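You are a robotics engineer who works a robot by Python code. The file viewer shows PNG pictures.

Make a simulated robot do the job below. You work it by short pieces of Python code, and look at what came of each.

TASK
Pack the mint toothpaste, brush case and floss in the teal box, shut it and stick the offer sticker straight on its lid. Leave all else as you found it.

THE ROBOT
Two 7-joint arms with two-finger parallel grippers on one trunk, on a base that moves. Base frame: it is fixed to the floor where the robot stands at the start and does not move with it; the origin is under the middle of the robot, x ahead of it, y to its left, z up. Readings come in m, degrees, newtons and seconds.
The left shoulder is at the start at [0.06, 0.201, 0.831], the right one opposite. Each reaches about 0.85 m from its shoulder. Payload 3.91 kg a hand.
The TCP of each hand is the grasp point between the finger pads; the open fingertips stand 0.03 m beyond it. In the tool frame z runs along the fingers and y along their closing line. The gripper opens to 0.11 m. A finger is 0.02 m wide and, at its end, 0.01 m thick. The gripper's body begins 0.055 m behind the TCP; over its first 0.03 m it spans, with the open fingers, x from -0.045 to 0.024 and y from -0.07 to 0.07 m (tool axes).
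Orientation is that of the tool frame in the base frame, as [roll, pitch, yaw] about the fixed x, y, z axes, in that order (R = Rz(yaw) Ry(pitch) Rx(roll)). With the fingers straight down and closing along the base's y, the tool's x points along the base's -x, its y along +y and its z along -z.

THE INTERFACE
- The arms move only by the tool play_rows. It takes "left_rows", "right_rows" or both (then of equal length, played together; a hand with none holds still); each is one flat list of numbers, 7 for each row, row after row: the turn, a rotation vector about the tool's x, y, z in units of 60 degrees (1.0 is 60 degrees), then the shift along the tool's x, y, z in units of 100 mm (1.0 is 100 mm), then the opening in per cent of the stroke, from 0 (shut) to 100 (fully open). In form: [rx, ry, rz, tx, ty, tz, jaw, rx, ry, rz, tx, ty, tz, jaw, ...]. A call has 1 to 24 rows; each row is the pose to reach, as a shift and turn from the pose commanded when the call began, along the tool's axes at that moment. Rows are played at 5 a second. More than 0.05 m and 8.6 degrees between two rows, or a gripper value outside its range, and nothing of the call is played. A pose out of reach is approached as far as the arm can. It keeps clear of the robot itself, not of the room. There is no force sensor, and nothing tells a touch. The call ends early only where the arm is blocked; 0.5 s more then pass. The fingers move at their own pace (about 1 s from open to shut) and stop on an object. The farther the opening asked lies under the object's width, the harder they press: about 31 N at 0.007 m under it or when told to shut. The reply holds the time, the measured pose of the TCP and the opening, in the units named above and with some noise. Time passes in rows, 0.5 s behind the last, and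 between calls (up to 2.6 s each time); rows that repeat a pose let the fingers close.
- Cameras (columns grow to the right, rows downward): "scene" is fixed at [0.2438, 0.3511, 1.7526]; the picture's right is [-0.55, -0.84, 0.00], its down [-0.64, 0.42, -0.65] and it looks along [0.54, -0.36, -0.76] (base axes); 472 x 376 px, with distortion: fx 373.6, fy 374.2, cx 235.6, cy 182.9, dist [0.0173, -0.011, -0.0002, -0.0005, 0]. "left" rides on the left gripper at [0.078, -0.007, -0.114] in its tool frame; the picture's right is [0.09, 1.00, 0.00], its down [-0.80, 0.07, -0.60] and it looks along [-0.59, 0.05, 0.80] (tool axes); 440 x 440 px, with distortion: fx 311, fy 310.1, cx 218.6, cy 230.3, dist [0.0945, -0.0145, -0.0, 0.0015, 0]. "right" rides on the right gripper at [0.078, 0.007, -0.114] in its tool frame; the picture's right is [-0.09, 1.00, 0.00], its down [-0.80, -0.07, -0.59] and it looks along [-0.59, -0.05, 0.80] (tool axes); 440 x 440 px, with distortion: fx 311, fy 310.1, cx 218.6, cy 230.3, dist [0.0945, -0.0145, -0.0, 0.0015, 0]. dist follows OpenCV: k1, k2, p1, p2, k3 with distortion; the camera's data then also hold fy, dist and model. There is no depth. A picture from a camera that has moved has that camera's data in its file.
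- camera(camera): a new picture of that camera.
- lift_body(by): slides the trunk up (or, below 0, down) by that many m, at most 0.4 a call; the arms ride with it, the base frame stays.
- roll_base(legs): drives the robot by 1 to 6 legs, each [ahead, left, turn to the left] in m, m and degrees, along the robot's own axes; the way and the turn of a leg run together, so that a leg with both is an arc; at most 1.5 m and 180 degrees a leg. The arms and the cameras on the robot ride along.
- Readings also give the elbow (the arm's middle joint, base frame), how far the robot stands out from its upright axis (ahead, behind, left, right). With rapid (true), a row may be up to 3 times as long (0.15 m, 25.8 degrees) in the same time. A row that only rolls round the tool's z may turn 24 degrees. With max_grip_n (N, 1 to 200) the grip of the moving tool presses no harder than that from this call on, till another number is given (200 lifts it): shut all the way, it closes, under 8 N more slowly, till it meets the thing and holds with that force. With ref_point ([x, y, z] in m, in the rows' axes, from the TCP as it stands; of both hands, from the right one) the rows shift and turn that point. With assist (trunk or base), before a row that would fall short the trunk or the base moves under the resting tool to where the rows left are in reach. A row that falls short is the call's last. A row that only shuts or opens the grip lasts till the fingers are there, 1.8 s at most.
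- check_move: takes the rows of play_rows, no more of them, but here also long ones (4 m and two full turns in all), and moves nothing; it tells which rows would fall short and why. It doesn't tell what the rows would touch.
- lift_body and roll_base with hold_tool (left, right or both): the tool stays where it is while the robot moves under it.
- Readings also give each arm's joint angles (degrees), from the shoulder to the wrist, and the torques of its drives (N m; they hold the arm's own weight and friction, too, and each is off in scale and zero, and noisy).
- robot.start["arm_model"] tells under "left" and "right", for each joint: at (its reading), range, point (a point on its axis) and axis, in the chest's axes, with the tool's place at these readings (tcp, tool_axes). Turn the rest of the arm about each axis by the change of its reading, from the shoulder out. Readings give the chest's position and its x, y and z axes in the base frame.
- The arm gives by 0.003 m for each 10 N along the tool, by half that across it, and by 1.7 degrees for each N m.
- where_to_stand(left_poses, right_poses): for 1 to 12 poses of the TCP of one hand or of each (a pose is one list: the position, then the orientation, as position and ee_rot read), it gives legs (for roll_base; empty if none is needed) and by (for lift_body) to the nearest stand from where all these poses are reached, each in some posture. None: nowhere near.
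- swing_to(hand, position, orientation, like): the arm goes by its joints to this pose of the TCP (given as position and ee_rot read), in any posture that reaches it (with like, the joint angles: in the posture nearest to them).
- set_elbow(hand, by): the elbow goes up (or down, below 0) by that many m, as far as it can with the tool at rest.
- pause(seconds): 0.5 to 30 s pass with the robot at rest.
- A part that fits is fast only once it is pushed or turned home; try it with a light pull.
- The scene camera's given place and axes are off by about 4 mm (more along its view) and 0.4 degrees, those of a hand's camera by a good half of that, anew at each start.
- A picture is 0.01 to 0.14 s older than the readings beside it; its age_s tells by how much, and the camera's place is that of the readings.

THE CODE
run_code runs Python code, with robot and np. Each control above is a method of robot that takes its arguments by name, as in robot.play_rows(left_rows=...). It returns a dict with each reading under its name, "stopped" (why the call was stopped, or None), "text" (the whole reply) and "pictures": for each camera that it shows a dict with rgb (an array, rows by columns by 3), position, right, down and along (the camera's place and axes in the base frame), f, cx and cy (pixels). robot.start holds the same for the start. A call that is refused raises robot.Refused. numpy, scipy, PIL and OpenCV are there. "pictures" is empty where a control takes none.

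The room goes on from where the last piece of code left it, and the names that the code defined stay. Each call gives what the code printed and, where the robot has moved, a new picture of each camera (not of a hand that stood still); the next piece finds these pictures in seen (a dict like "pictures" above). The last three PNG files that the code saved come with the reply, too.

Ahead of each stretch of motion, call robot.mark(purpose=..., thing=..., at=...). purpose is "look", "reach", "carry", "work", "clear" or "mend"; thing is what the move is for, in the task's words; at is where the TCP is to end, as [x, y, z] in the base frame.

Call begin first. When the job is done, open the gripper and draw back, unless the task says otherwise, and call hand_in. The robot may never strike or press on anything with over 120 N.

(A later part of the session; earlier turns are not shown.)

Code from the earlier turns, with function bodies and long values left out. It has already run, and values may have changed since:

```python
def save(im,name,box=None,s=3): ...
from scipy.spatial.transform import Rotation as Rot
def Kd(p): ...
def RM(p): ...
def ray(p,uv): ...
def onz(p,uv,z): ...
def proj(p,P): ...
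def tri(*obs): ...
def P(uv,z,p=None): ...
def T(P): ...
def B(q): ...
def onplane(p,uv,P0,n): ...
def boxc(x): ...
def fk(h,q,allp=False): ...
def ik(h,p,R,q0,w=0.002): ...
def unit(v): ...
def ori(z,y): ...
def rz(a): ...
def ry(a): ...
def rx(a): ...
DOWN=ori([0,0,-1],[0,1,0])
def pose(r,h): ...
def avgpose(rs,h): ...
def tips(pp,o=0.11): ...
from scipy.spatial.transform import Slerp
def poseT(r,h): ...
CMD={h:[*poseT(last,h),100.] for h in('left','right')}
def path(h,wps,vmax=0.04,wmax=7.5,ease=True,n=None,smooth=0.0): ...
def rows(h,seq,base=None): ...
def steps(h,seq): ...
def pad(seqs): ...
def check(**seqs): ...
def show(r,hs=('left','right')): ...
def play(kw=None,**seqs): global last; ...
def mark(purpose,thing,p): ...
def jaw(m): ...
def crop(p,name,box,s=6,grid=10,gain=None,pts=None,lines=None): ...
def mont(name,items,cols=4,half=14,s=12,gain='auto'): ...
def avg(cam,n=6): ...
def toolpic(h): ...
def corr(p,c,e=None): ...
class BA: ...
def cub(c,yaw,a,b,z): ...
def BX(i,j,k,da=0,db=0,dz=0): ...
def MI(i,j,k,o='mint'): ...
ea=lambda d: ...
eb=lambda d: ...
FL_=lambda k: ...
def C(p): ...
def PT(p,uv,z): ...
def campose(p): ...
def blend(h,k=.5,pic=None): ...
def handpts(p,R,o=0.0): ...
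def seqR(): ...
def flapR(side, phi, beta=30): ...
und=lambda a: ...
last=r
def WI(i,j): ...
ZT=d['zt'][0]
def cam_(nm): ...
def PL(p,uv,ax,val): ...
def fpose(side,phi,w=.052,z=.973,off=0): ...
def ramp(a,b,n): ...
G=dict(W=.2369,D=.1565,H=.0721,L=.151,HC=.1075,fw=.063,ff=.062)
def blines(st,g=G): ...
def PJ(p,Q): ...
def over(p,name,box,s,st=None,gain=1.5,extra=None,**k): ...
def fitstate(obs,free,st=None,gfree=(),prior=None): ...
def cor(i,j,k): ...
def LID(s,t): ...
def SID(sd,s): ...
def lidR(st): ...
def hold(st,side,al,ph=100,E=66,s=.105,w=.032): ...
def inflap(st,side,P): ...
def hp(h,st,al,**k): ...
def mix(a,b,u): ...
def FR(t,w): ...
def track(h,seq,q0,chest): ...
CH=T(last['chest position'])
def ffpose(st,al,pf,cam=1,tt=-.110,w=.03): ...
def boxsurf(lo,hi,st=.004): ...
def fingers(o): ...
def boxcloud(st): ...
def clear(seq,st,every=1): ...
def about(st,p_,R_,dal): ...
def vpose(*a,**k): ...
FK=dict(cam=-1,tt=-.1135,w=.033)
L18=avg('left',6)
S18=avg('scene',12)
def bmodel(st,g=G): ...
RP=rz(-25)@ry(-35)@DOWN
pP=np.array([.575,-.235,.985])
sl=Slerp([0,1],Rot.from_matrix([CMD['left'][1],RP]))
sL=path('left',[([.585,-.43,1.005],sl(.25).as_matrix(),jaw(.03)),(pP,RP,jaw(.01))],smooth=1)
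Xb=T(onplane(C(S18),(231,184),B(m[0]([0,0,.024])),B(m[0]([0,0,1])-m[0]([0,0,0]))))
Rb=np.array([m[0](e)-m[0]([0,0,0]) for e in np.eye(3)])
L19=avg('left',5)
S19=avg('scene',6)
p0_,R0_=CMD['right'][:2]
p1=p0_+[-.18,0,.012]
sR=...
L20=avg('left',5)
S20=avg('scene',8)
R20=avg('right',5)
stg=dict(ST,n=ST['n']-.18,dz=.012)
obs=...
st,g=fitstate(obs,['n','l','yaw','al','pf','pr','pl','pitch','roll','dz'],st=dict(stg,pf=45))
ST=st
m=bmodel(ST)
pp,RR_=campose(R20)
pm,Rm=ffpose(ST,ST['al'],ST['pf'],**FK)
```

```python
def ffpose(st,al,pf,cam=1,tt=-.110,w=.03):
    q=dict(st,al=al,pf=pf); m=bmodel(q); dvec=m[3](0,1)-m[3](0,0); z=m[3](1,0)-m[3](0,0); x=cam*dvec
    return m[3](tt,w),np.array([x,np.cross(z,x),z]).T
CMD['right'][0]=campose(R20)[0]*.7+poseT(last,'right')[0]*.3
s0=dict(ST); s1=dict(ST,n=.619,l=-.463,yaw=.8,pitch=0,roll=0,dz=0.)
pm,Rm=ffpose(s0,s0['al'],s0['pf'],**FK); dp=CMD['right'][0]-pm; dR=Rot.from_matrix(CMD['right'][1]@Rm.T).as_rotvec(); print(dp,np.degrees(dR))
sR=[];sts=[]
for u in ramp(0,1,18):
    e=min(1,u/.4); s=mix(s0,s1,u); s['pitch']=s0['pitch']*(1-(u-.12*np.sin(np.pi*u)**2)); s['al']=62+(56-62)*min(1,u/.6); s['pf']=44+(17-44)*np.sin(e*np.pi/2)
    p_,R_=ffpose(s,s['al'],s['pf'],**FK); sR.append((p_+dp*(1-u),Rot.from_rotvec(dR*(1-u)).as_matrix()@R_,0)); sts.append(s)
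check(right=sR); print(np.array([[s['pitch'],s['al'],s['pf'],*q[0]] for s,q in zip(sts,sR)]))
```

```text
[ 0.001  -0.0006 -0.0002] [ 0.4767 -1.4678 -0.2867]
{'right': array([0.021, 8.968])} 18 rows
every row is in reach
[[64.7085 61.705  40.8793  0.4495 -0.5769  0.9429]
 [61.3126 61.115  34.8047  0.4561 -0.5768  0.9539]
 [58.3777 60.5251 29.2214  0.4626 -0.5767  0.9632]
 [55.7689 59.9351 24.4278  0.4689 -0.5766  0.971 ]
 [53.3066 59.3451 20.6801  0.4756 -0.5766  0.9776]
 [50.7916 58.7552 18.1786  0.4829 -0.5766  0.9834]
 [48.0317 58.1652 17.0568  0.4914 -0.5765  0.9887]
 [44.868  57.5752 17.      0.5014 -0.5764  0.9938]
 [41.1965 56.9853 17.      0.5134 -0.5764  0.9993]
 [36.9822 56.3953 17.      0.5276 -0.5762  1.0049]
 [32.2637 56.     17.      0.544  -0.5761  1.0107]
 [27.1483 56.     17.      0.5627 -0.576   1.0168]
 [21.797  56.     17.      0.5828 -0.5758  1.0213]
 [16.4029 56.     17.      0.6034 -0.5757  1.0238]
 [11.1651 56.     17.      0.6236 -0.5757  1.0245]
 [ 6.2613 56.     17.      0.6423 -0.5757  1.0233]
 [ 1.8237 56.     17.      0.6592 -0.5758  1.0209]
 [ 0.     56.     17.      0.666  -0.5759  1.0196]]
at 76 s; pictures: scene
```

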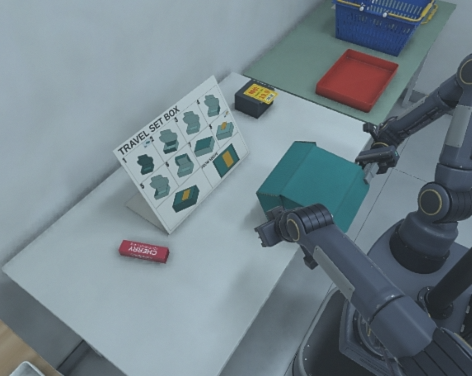

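```python
sR=[];sts=[]
for u in ramp(0,1,21):
    e=min(1,u/.4); s=mix(s0,s1,u); s['pitch']=s0['pitch']*(1-(u-.12*np.sin(np.pi*u)**2)); s['al']=62+(56-62)*min(1,u/.6); s['pf']=44+(17-44)*np.sin(e*np.pi/2)
    p_,R_=ffpose(s,s['al'],s['pf'],**FK); sR.append((p_+dp*(1-u),Rot.from_rotvec(dR*(1-u)).as_matrix()@R_,0)); sts.append(s)
print(steps('right',sR))
mark('mend','teal box',sR[-1][0])
r=play(right=sR[:12])
L21=avg('left',5); S21=avg('scene',8); R21=avg('right',5); print(campose(R21)[0],sts[11])
over(S21,'a.png',(215,100,375,250),7,st=sts[11]); over(L21,'b.png',(0,0,300,285),4,gain=1.8,grid=20,st=sts[11])
```

```text
(np.float64(0.017671519481182535), np.float64(7.726701837432418))
right T [ 0.5309 -0.5761  1.0108] err mm [-0.9  0.1  4.4] deg [-0.1 -0.5  0.3] open 0.0016 q [27.7, 14.2, 5.5, 114.2, -121.8, -93.9, -40.7] tq [-1.64, -7.82, -0.47, -2.33, 0.42, 0.28, 0.16] elb [ 0.31 -0.76  1.22]
t 78.5 stopped None chest z 0.9311
[ 0.5307 -0.5744  1.011 ] {'n': np.float64(0.6191139076748645), 'l': np.float64(-0.46236013758751665), 'yaw': np.float64(1.2583334024583237), 'al': np.float64(56.235588972431074), 'pl': np.float64(80.74258968590338), 'pr': np.float64(78.06871576974764), 'pf': np.float64(17.0), 'pitch': np.float64(35.751469020411626), 'roll': np.float64(-0.49008058913580554), 'dz': np.float64(-0.0002714391019247496)}
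at 78 s; pictures: scene, right, a.png, b.png
```

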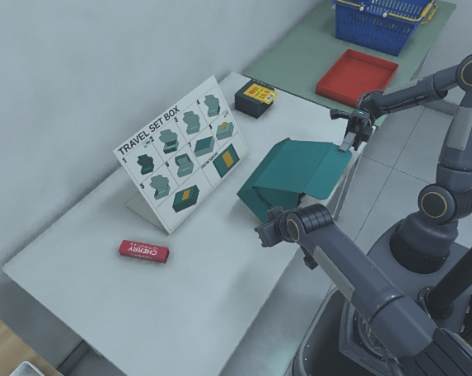

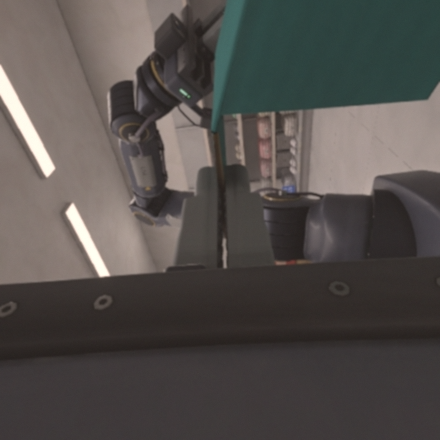

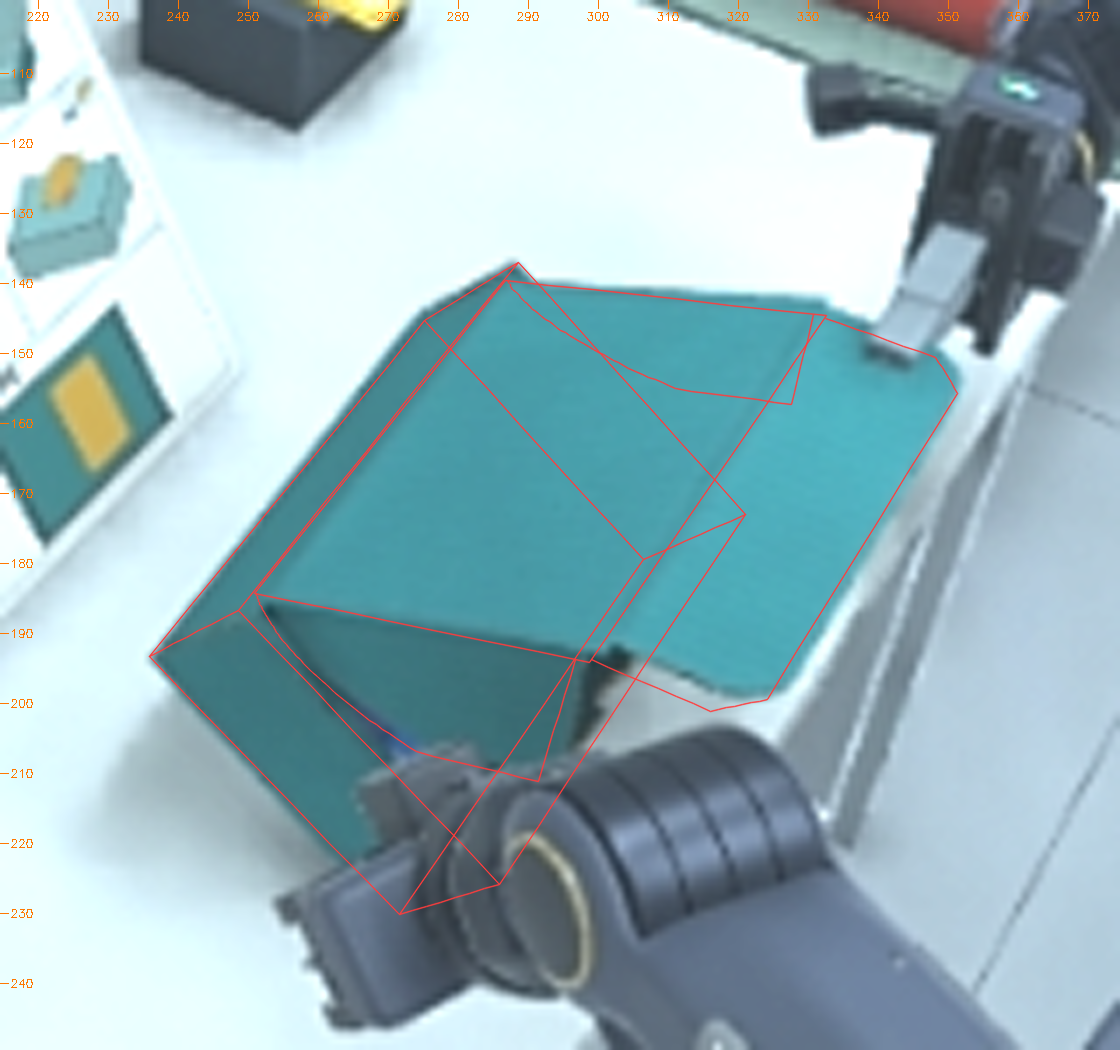

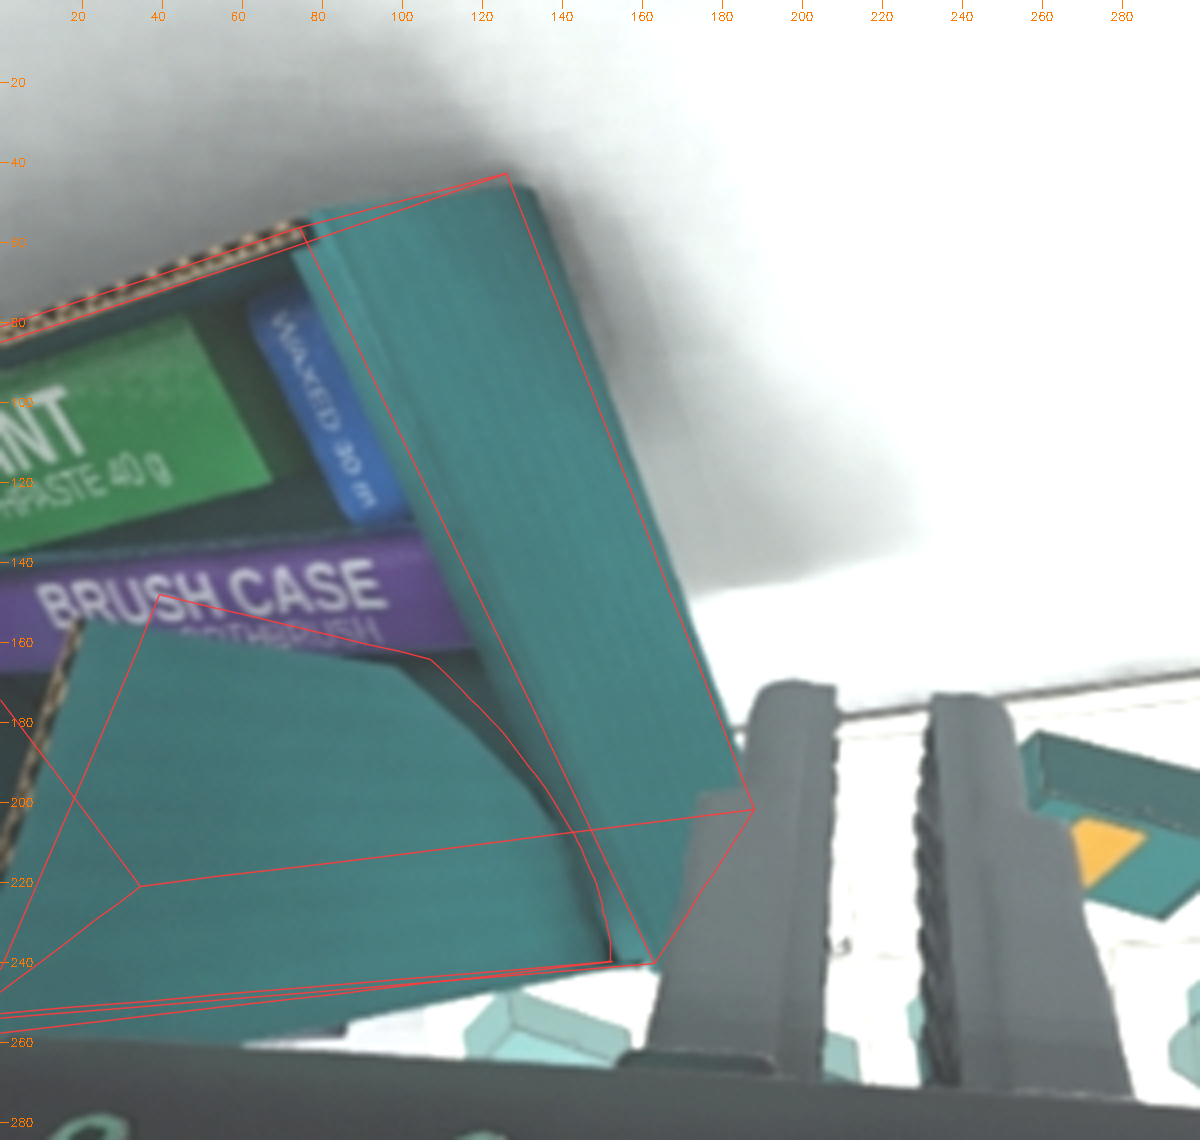

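```python
obs=[(S21,(236,193.3),cor(1,1,0)),(S21,(275,144.2),cor(1,-1,0)),(S21,(288.3,137),cor(1,-1,1)),(S21,(332,142.2),LID(1,-1)),(S21,(339,175.5),FR(.09,None),FR(-.09,None)),(S21,(285,190),LID(0,1),LID(1,1)),(S21,(304,192),LID(1,1)),
 (L21,(133,46),cor(0,1,0)),(L21,(163,241.5),cor(1,1,1)),(L21,(172,150),cor(0,1,0),cor(1,1,0)),(L21,(2,82),cor(0,1,1),cor(0,-1,1)),(L21,(70,54.5),cor(0,1,1),cor(0,-1,1)),(L21,(20,154),SID(1,.1202)),(L21,(99,165.5),SID(1,.065)),(L21,(100,255),LID(0,1),LID(1,1)),
 (R21,(218,131),FR(-.104,0)),(R21,(221.5,185),FR(-.104,0),FR(-.104,.04)),(R21,(432,98),SID(-1,.1202))]
st,g=fitstate(obs,['n','l','yaw','al','pf','pr','pl','pitch','roll','dz'],st=dict(sts[11]))
ST=st
over(R21,'a.png',(160,0,440,200),4.5,gain=1.8,grid=20); over(L21,'b.png',(0,0,300,285),4,gain=1.8,grid=20); crop(S21,'c.png',(265,125,345,175),14,gain='auto',grid=5)
```

```text
{'n': 0.6274, 'l': -0.458, 'yaw': 2.0909, 'al': 63.1615, 'pl': 79.8263, 'pr': 81.3565, 'pf': 21.2194, 'pitch': 40.8392, 'roll': 1.0295, 'dz': -0.0039} {} res [-0.1 -0.3 -2.3  1.   0.3  0.8  1.9  0.8 -1.4  0.4 -3.   0.4  0.4 -0.5 -1.3  1.  -0.7 -1.4 -0.7  0.2  0.3 -0.3  0.8 -1.5 -1.6  1.4 -0.3  0.5 -1.2]
at 78 s; pictures: a.png, b.png, c.png
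```

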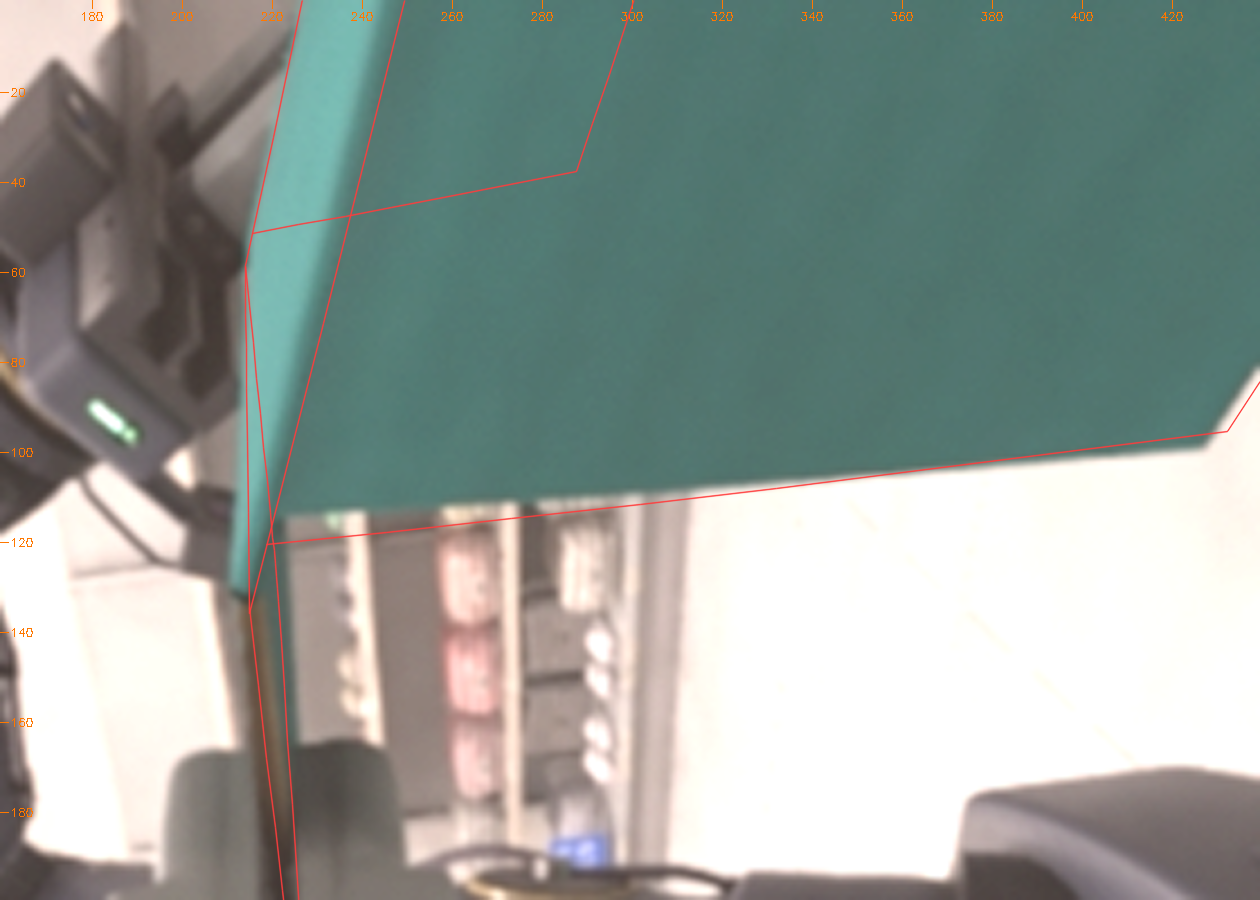

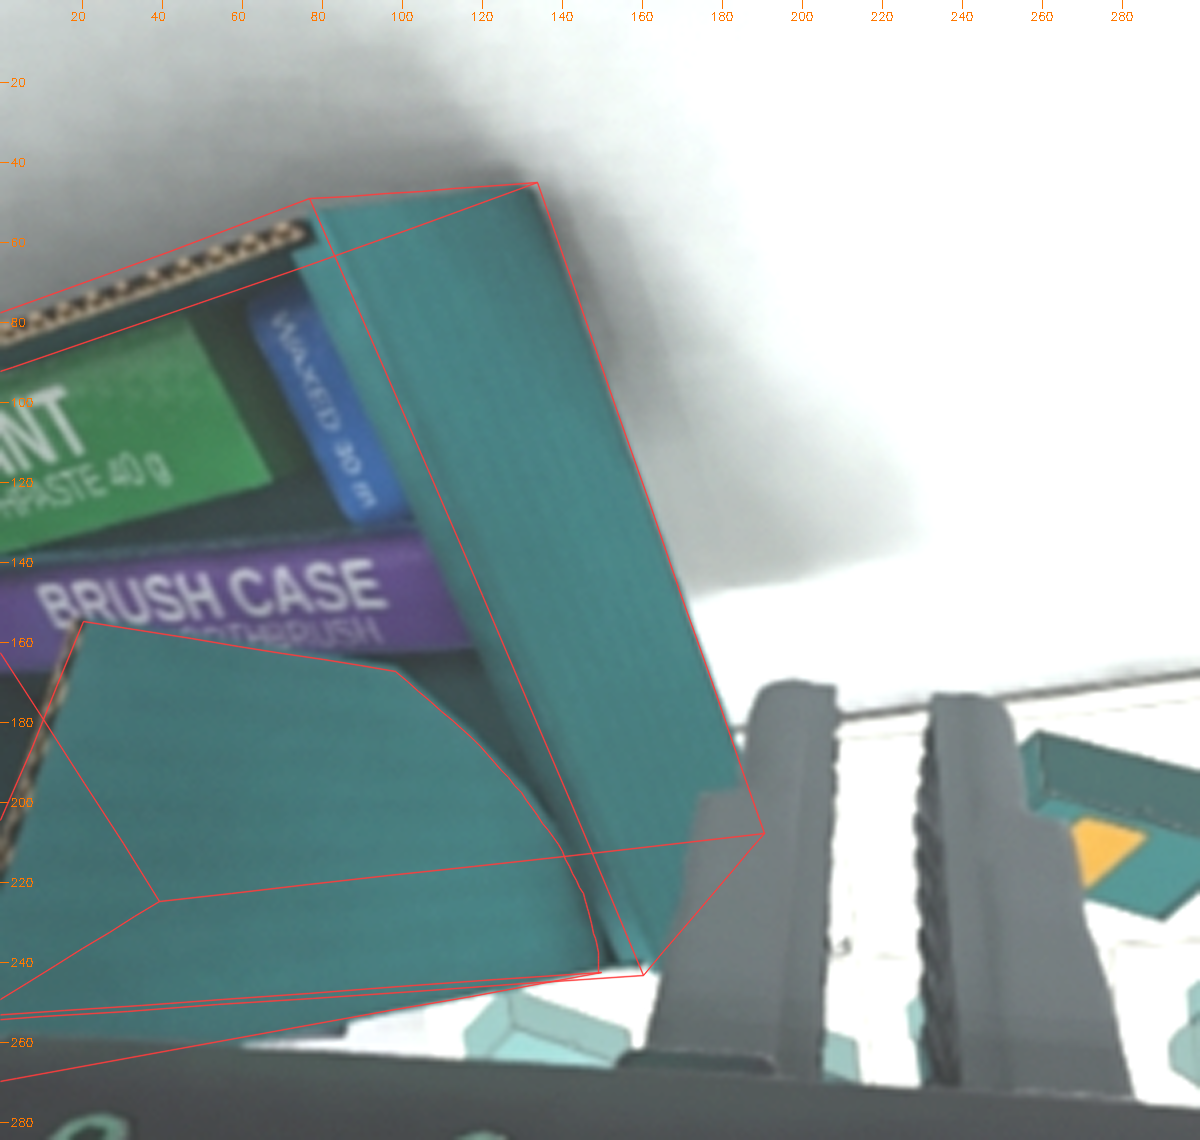

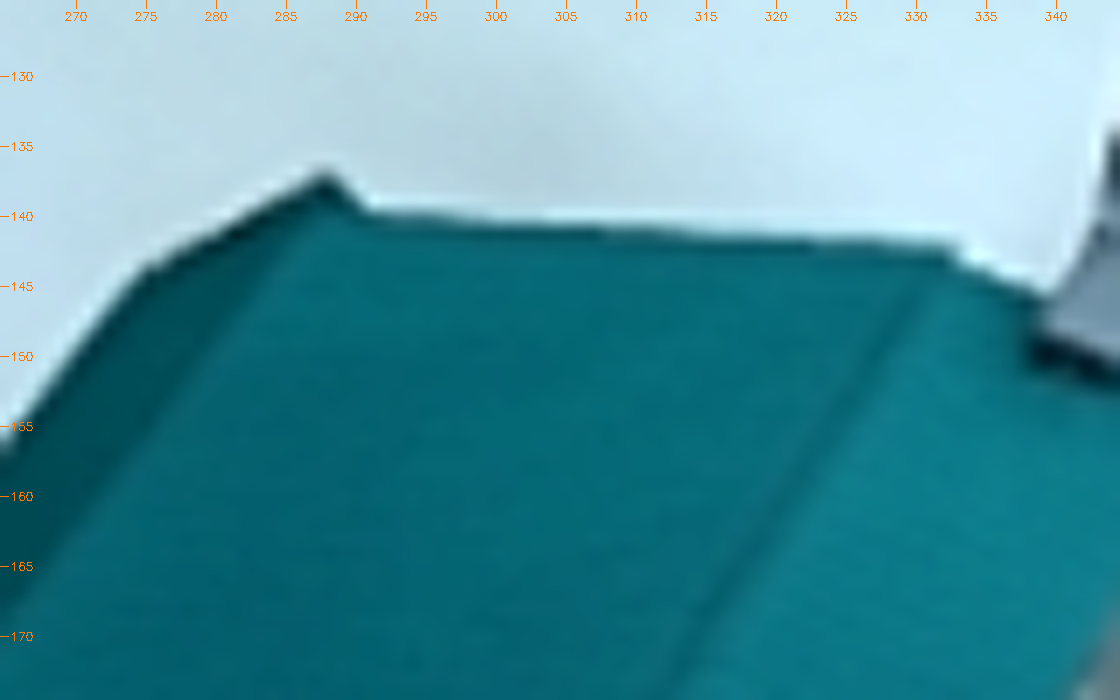

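```python
s0=dict(ST,n=.6235,l=-.461,yaw=1.5,al=61.,pf=19.5,pitch=38.5,roll=0,dz=0.); s1=dict(s0,l=-.463,yaw=1.,pitch=0,al=60.5)
pm,Rm=ffpose(s0,s0['al'],s0['pf'],**FK); pa,Ra=campose(R21); dp=pa-[0,0,.0015]-pm; dR=Rot.from_matrix(CMD['right'][1]@Rm.T).as_rotvec(); print(dp,np.degrees(dR))
sR=[];sts=[]
for u in ramp(0,1,10):
    s=mix(s0,s1,u); p_,R_=ffpose(s,s['al'],s['pf'],**FK); sR.append((p_+dp*(1-u),Rot.from_rotvec(dR*(1-u)).as_matrix()@R_,0)); sts.append(s)
check(right=sR)
mark('mend','teal box',sR[-1][0])
r=play(right=sR)
L22=avg('left',6); S22=avg('scene',8); R22=avg('right',5); print(campose(R22)[0],sts[-1])
over(S22,'a.png',(205,100,345,240),8,st=sts[-1]); over(L22,'b.png',(0,0,300,285),4,gain=1.8,grid=20,st=sts[-1])
```

```text
[-0.0008  0.0025 -0.0049] [-0.2028 -0.1459 -0.6525]
{'right': array([0.017, 4.262])} 10 rows
every row is in reach
right T [ 0.6812 -0.5751  1.0283] err mm [-0.5  0.4  1.6] deg [-0.3  0.1  0.3] open 0.0016 q [18.1, 33.3, 4.7, 81.9, -117.5, -93.8, 13.0] tq [-3.5, -13.13, 0.72, -2.83, 0.8, -0.54, 0.0] elb [ 0.41 -0.76  1.18]
t 80.9 stopped None chest z 0.9309
[ 0.6821 -0.5756  1.0267] {'n': np.float64(0.6235), 'l': np.float64(-0.463), 'yaw': np.float64(1.0), 'al': np.float64(60.5), 'pl': np.float64(79.82625139780122), 'pr': np.float64(81.35648547124538), 'pf': np.float64(19.5), 'pitch': np.float64(0.0), 'roll': np.float64(0.0), 'dz': np.float64(0.0)}
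at 81 s; pictures: scene, right, a.png, b.png
```

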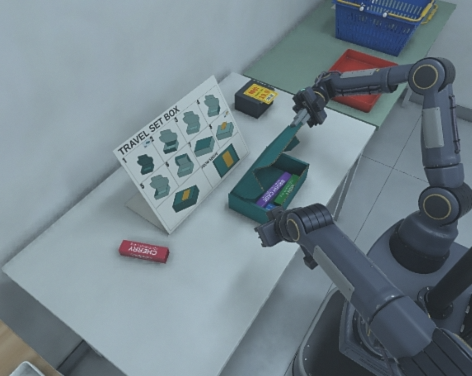

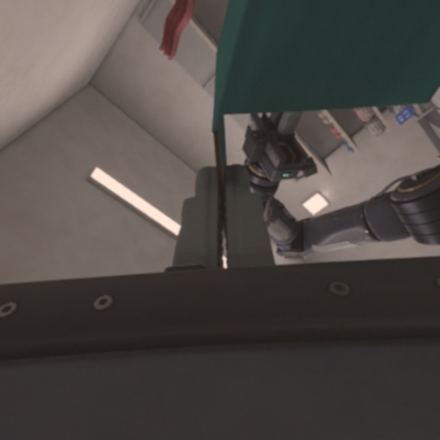

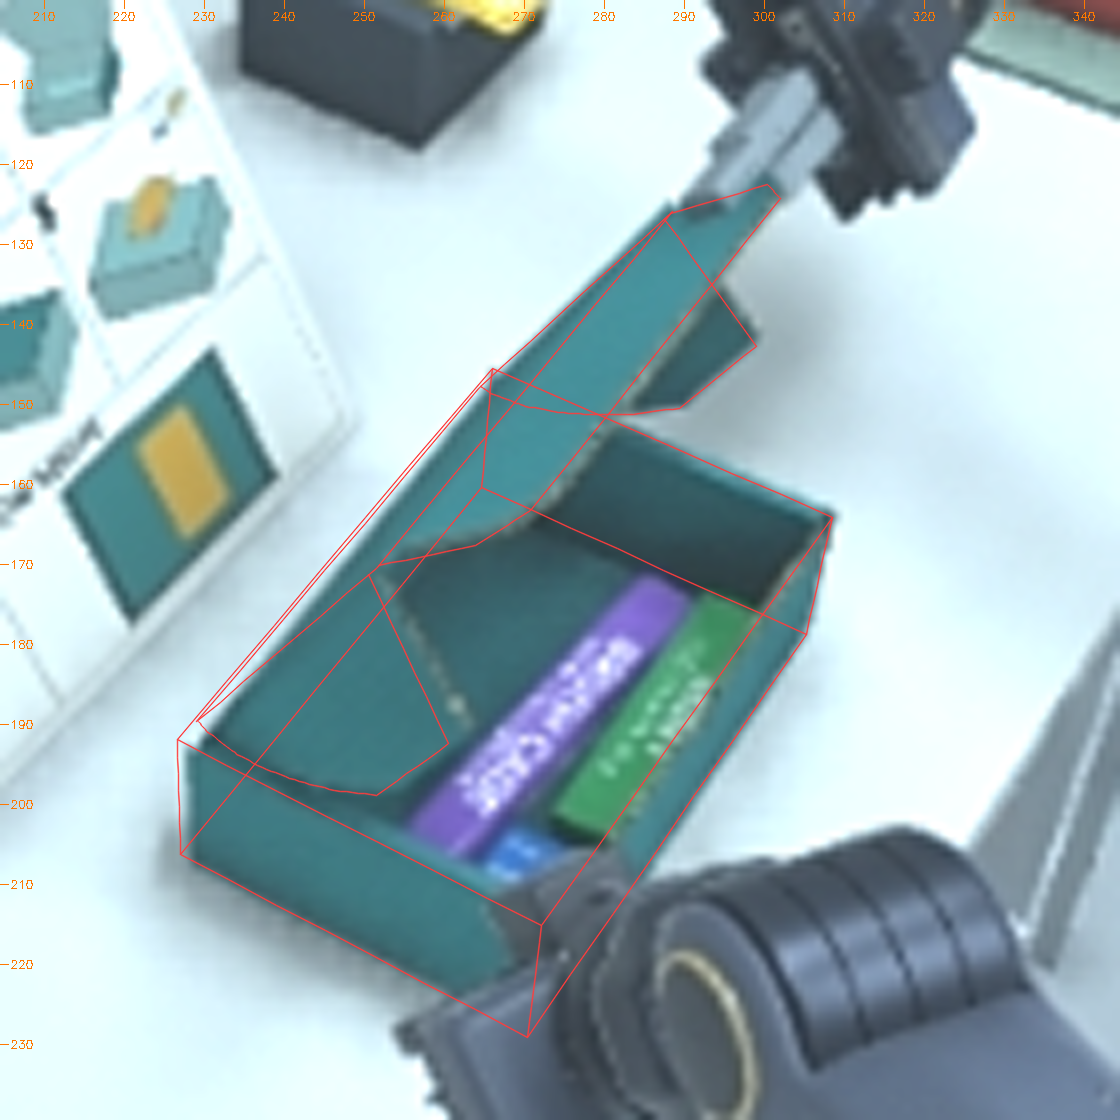

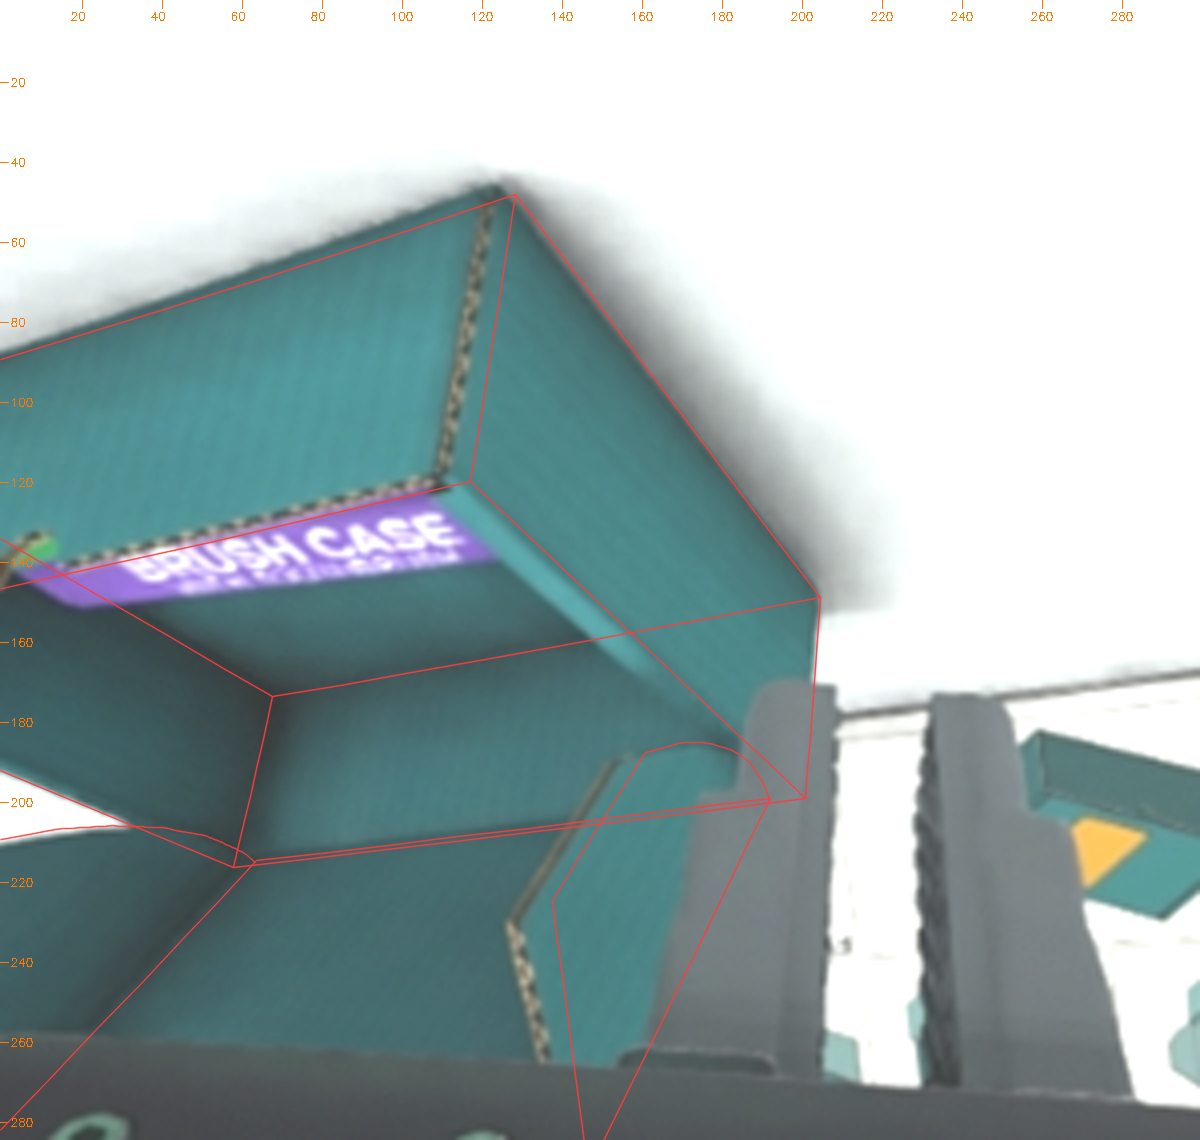

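```python
L22=avg('left',12)
obs=[(S22,(227.8,206.7),cor(1,1,0)),(S22,(228,192.3),cor(1,1,1)),(S22,(266,145.3),cor(1,-1,1)),(S22,(308.8,163.8),cor(0,-1,1)),(S22,(288,125.7),LID(1,-1)),(S22,(299,142),SID(-1,.1202)),(S22,(263.7,190.5),SID(1,.1202)),(S22,(252.5,169.7),LID(1,1)),(S22,(285,147),FR(.09,None),FR(-.09,None)),
 (L22,(126,46),cor(0,1,0)),(L22,(204,149),cor(1,1,0)),(L22,(114.5,119.5),cor(0,1,1)),(L22,(50,132),cor(0,1,1),cor(0,-1,1)),(L22,(2,87),cor(0,1,0),cor(0,-1,0)),(L22,(127.5,230),SID(1,.1202)),(L22,(153,189.5),SID(1,.065)),(L22,(2,193),cor(0,-1,1),cor(1,-1,1)),
 (R22,(216,131),FR(-.104,0)),(R22,(221,185),FR(-.104,0),FR(-.104,.04)),(R22,(432,101),SID(-1,.1202))]
st,g=fitstate(obs,['n','l','yaw','al','pf','pr','pl'],st=dict(sts[-1])); ST=st; m=bmodel(ST)
crop(L22,'a.png',(0,180,90,250),13,gain='auto',grid=5); crop(L22,'b.png',(120,150,200,250),10,gain='auto',grid=5)
def inbox(P): return rz(-ST['yaw'])@(P-np.array([ST['n'],ST['l'],ZT]))
print('mint',[inbox(PT(S22,uv,ZT+.0285)) for uv in[(293,173.5),(273.7,200.7),(280.5,204.3)]])
print('brush',[inbox(PT(S22,uv,ZT+.023)) for uv in[(285.5,171.2),(291.5,174),(255.5,203),(263,206.3)]])
print('floss',[inbox(PT(S22,uv,ZT+.021)) for uv in[(268.5,202.3),(264.3,207),(275,205)]])
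crop(S22,'c.png',(245,160,315,220),16,gain=1.5,grid=5)
```

```text
{'n': 0.6221, 'l': -0.4644, 'yaw': 1.3554, 'al': 61.0575, 'pl': 87.192, 'pr': 77.7098, 'pf': 22.289, 'pitch': 0.0, 'roll': 0.0, 'dz': 0.0} {} res [-0.1 -0.2 -1.1 -0.1  0.4  0.3  0.1  0.2  0.9 -0.2  1.  -0.8 -1.1  0.1 -0.8  0.9  0.1 -0.2  0.2 -0.2 -0.4 -0.3 -0.5  0.7  0.2 -0.2 -2.4 -0.7 -0.8
 -0.2 -1.   1.   0.2 -0.5 -0.4]
mint [array([ 0.0375, -0.092 ,  0.0285]), array([0.0368, 0.0406, 0.0285]), array([0.0126, 0.0415, 0.0285])]
brush [array([ 0.0648, -0.0925,  0.023 ]), array([ 0.0424, -0.0921,  0.023 ]), array([0.0817, 0.0748, 0.023 ]), array([0.0558, 0.0733, 0.023 ])]
floss [array([0.0497, 0.0494, 0.021 ]), array([0.0518, 0.0722, 0.021 ]), array([0.0277, 0.0477, 0.021 ])]
at 81 s; pictures: a.png, b.png, c.png
```

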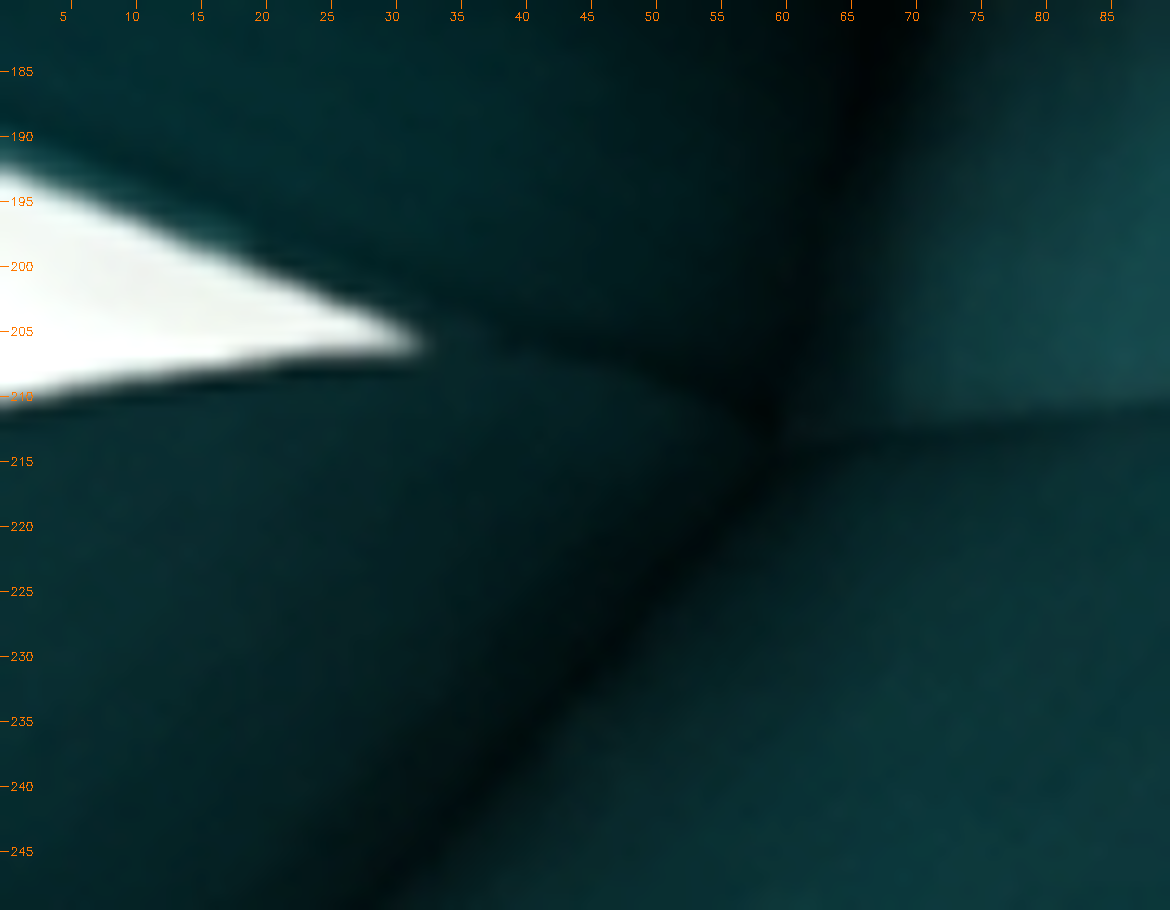

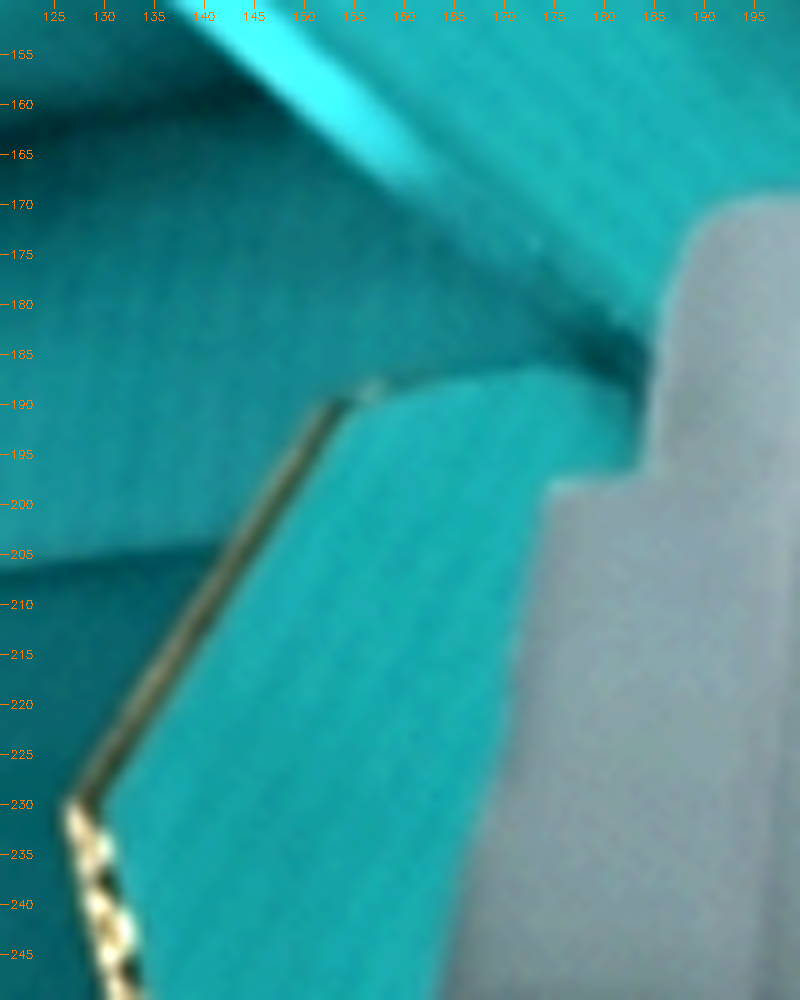

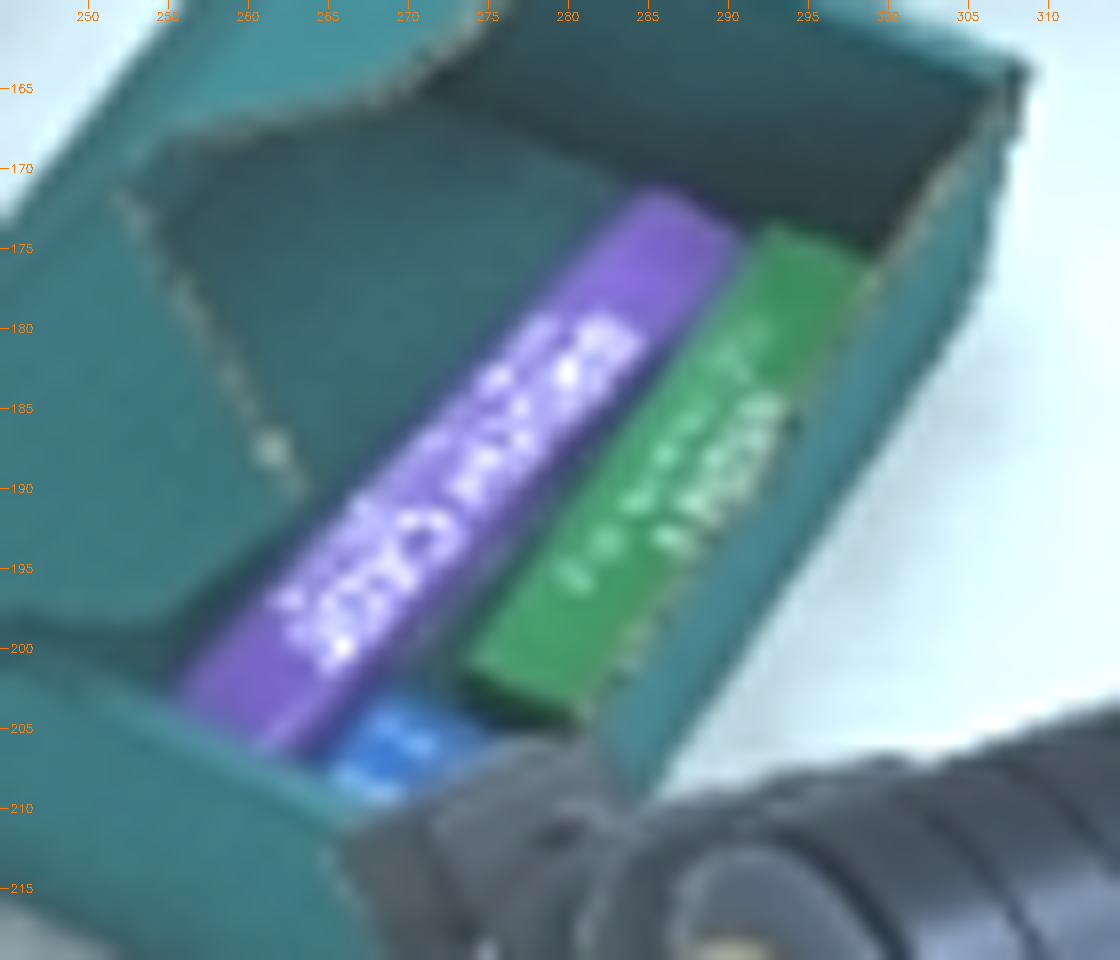

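```python
BODY=np.vstack([boxsurf([-.024,-.07,-.115],[.024,.07,-.055]),boxsurf([-.045,-.025,-.11],[-.024,.025,-.055]),boxsurf([.06,-.02,-.145],[.105,.02,-.10]),
  np.array([[r_*np.cos(a),r_*np.sin(a),z] for a in np.linspace(0,6.28,50) for z,r_ in [(z,.043) for z in np.linspace(-.16,-.115,8)]+[(z,.055) for z in np.linspace(-.25,-.165,14)]])])
CMD['left'][0]=campose(L22)[0]*.7+poseT(last,'left')[0]*.3
def BP(a,t,z,st=None): st=st or ST; return np.array([st['n'],st['l'],ZT])+rz(st['yaw'])@np.array([a,t,z])
def tipat(a,t,z,E):
    R=rz(ST['yaw'])@ry(-(90-E))@DOWN; return BP(a,t,z)-R@np.array([.0095,0,.03]),R
ZM=.0025+.0258
sA=path('left',[(*tipat(-.012,.03,.105,60),0),(*tipat(.012,-.02,.085,70),0),(*tipat(.0185,-.02,ZM+.02,75),0,.025),(*tipat(.0185,-.02,ZM-.002,75),0,.012)],smooth=1)
sB=[(*tipat(.0185+.026*u,-.02,ZM-.002,75-11*u),0) for u in ramp(0,1,4)]
check(left=sA+sB); print(track('left',sA+sB,last['left_joint angles'],CH)[::3]); clear(sA+sB,ST)
```

```text
{'left': array([0.044, 6.174])} 16 rows
every row is in reach
[[ -68.   -9.  -45.  121.  146.  -42. -165.]
 [ -73.   16.  -38.  115.  148.  -39. -133.]
 [ -66.   39.  -29.   93.  163.  -48. -129.]
 [ -56.   47.  -24.   88.  170.  -50. -135.]
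 [ -57.   48.  -25.   89.  169.  -46. -134.]
 [ -62.   49.  -30.   92.  164.  -37. -129.]]
0 [ 0.578 -0.257  0.982] fing {'walls': [122, 112], 'lid': [143, 138], 'side': [111, 102], 'front': [138, 130]} body {'walls': 184, 'lid': 155, 'side': 152, 'front': 122} table 149
1 [ 0.58  -0.296  0.975] fing {'walls': [91, 85], 'lid': [124, 122], 'side': [80, 75], 'front': [116, 110]} body {'walls': 167, 'lid': 133, 'side': 129, 'front': 93} table 141
2 [ 0.583 -0.334  0.966] fing {'walls': [68, 68], 'lid': [113, 113], 'side': [59, 58], 'front': [100, 98]} body {'walls': 152, 'lid': 116, 'side': 112, 'front': 72} table 133
3 [ 0.589 -0.369  0.957] fing {'walls': [57, 57], 'lid': [111, 112], 'side': [51, 56], 'front': [92, 92]} body {'walls': 139, 'lid': 103, 'side': 97, 'front': 60} table 124
4 [ 0.595 -0.404  0.948] fing {'walls': [46, 46], 'lid': [111, 112], 'side': [64, 72], 'front': [89, 90]} body {'walls': 128, 'lid': 96, 'side': 90, 'front': 54} table 114
5 [ 0.603 -0.437  0.938] fing {'walls': [34, 34], 'lid': [111, 111], 'side': [84, 96], 'front': [89, 89]} body {'walls': 118, 'lid': 88, 'side': 84, 'front': 53} table 104
6 [ 0.624 -0.475  0.927] fing {'walls': [21, 21], 'lid': [95, 95], 'side': [110, 101], 'front': [77, 77]} body {'walls': 102, 'lid': 62, 'side': 68, 'front': 31} table 92
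7 [ 0.637 -0.484  0.91 ] fing {'walls': [13, 13], 'lid': [86, 86], 'side': [105, 89], 'front': [79, 79]} body {'walls': 83, 'lid': 50, 'side': 43, 'front': 18} table 75
8 [ 0.642 -0.484  0.885] fing {'walls': [10, 10], 'lid': [90, 90], 'side': [105, 89], 'front': [93, 93]} body {'walls': 59, 'lid': 47, 'side': 34, 'front': 13} table 51
9 [ 0.643 -0.484  0.87 ] fing {'walls': [5, 6], 'lid': [97, 97], 'side': [107, 91], 'front': [104, 104]} body {'walls': 45, 'lid': 50, 'side': 36, 'front': 3} table 36
10 [ 0.643 -0.484  0.863] fing {'walls': [3, 4], 'lid': [101, 101], 'side': [108, 93], 'front': [110, 110]} body {'walls': 38, 'lid': 53, 'side': 37, 'front': 5} table 28
11 [ 0.643 -0.484  0.86 ] fing {'walls': [3, 3], 'lid': [102, 102], 'side': [109, 93], 'front': [112, 112]} body {'walls': 35, 'lid': 54, 'side': 37, 'front': 7} table 26
12 [ 0.646 -0.484  0.86 ] fing {'walls': [5, 5], 'lid': [100, 100], 'side': [108, 93], 'front': [111, 111]} body {'walls': 34, 'lid': 55, 'side': 37, 'front': 9} table 26
13 [ 0.653 -0.484  0.86 ] fing {'walls': [10, 10], 'lid': [98, 98], 'side': [107, 92], 'front': [109, 109]} body {'walls': 30, 'lid': 55, 'side': 36, 'front': 13} table 26
14 [ 0.659 -0.484  0.86 ] fing {'walls': [15, 15], 'lid': [96, 96], 'side': [107, 91], 'front': [108, 108]} body {'walls': 26, 'lid': 56, 'side': 35, 'front': 18} table 26
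15 [ 0.662 -0.483  0.86 ] fing {'walls': [17, 17], 'lid': [94, 94], 'side': [106, 90], 'front': [108, 108]} body {'walls': 24, 'lid': 57, 'side': 35, 'front': 21} table 26
at 81 s; pictures: scene
```

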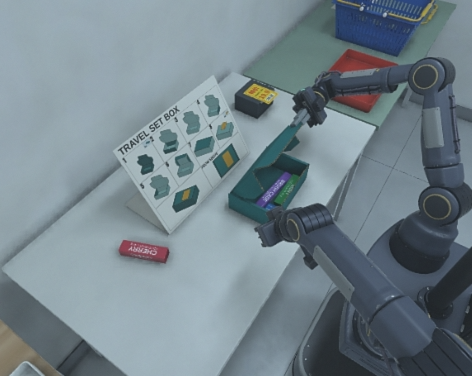

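```python
def rhold(al,pf):
    """right hand pose for a lid and flap angle, relative to the present hold"""
    pa,Ra=ffpose(RH['st'],RH['st']['al'],RH['st']['pf'],**FK); pb,Rb=ffpose(RH['st'],al,pf,**FK); D=Rb@Ra.T
    return pb+D@(RH['p']-pa),D@RH['R'],0
RH=dict(st=dict(ST),p=CMD['right'][0].copy(),R=CMD['right'][1].copy())
sA=path('left',[(*tipat(-.012,.03,.105,60),0),(*tipat(.012,-.02,.085,69),0),(*tipat(.0185,-.02,ZM+.02,74),0,.025),(*tipat(.0185,-.02,ZM-.002,74),0,.012)],smooth=1)
sRr=[rhold(ST['al'],a) for a in ramp(ST['pf'],10,5)]
clear(sA[8:],dict(ST,pf=10))
mark('mend','mint toothpaste',sA[-1][0])
r=play(dict(max_grip_n=31),left=sA,right=sRr); ST['pf']=10
L23=avg('left',6); S23=avg('scene',6); print(campose(L23)[0],sA[-1][0])
over(L23,'a.png',(0,0,440,285),3,gain=2,grid=20); over(S23,'b.png',(205,100,345,240),7)
```

```text
0 [ 0.642 -0.484  0.885] fing {'walls': [9, 9], 'lid': [92, 92], 'side': [106, 90], 'front': [95, 95]} body {'walls': 59, 'lid': 49, 'side': 35, 'front': 19} table 50
1 [ 0.642 -0.484  0.87 ] fing {'walls': [5, 5], 'lid': [98, 98], 'side': [107, 92], 'front': [105, 105]} body {'walls': 45, 'lid': 53, 'side': 37, 'front': 18} table 36
2 [ 0.642 -0.484  0.863] fing {'walls': [2, 3], 'lid': [102, 102], 'side': [109, 93], 'front': [111, 111]} body {'walls': 38, 'lid': 56, 'side': 38, 'front': 21} table 28
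3 [ 0.642 -0.484  0.86 ] fing {'walls': [2, 2], 'lid': [103, 103], 'side': [109, 94], 'front': [113, 113]} body {'walls': 35, 'lid': 57, 'side': 38, 'front': 21} table 26
left T [ 0.6408 -0.4854  0.8629] err mm [-1.2 -1.5  2.6] deg [-0.1 -0.4  0. ] open 0.0002 q [-39.1, 44.2, 3.0, 89.8, 143.7, -52.6, -115.9] tq [-2.55, -8.44, 1.33, -4.58, -0.08, 0.1, 0.1] elb [ 0.42 -0.27  1.21]
right T [ 0.6887 -0.5727  1.033 ] err mm [2.  2.6 1.4] deg [-0.8 -0.3  0.5] open 0.0016 q [16.6, 33.6, 3.4, 80.4, -117.0, -93.9, 26.0] tq [-2.5, -13.63, -0.59, -2.58, 0.48, -0.34, 0.29] elb [ 0.42 -0.76  1.18]
t 83.6 stopped None chest z 0.9317
[ 0.6413 -0.4865  0.8632] [ 0.642  -0.4839  0.8603]
at 84 s; pictures: scene, right, left, a.png, b.png
```

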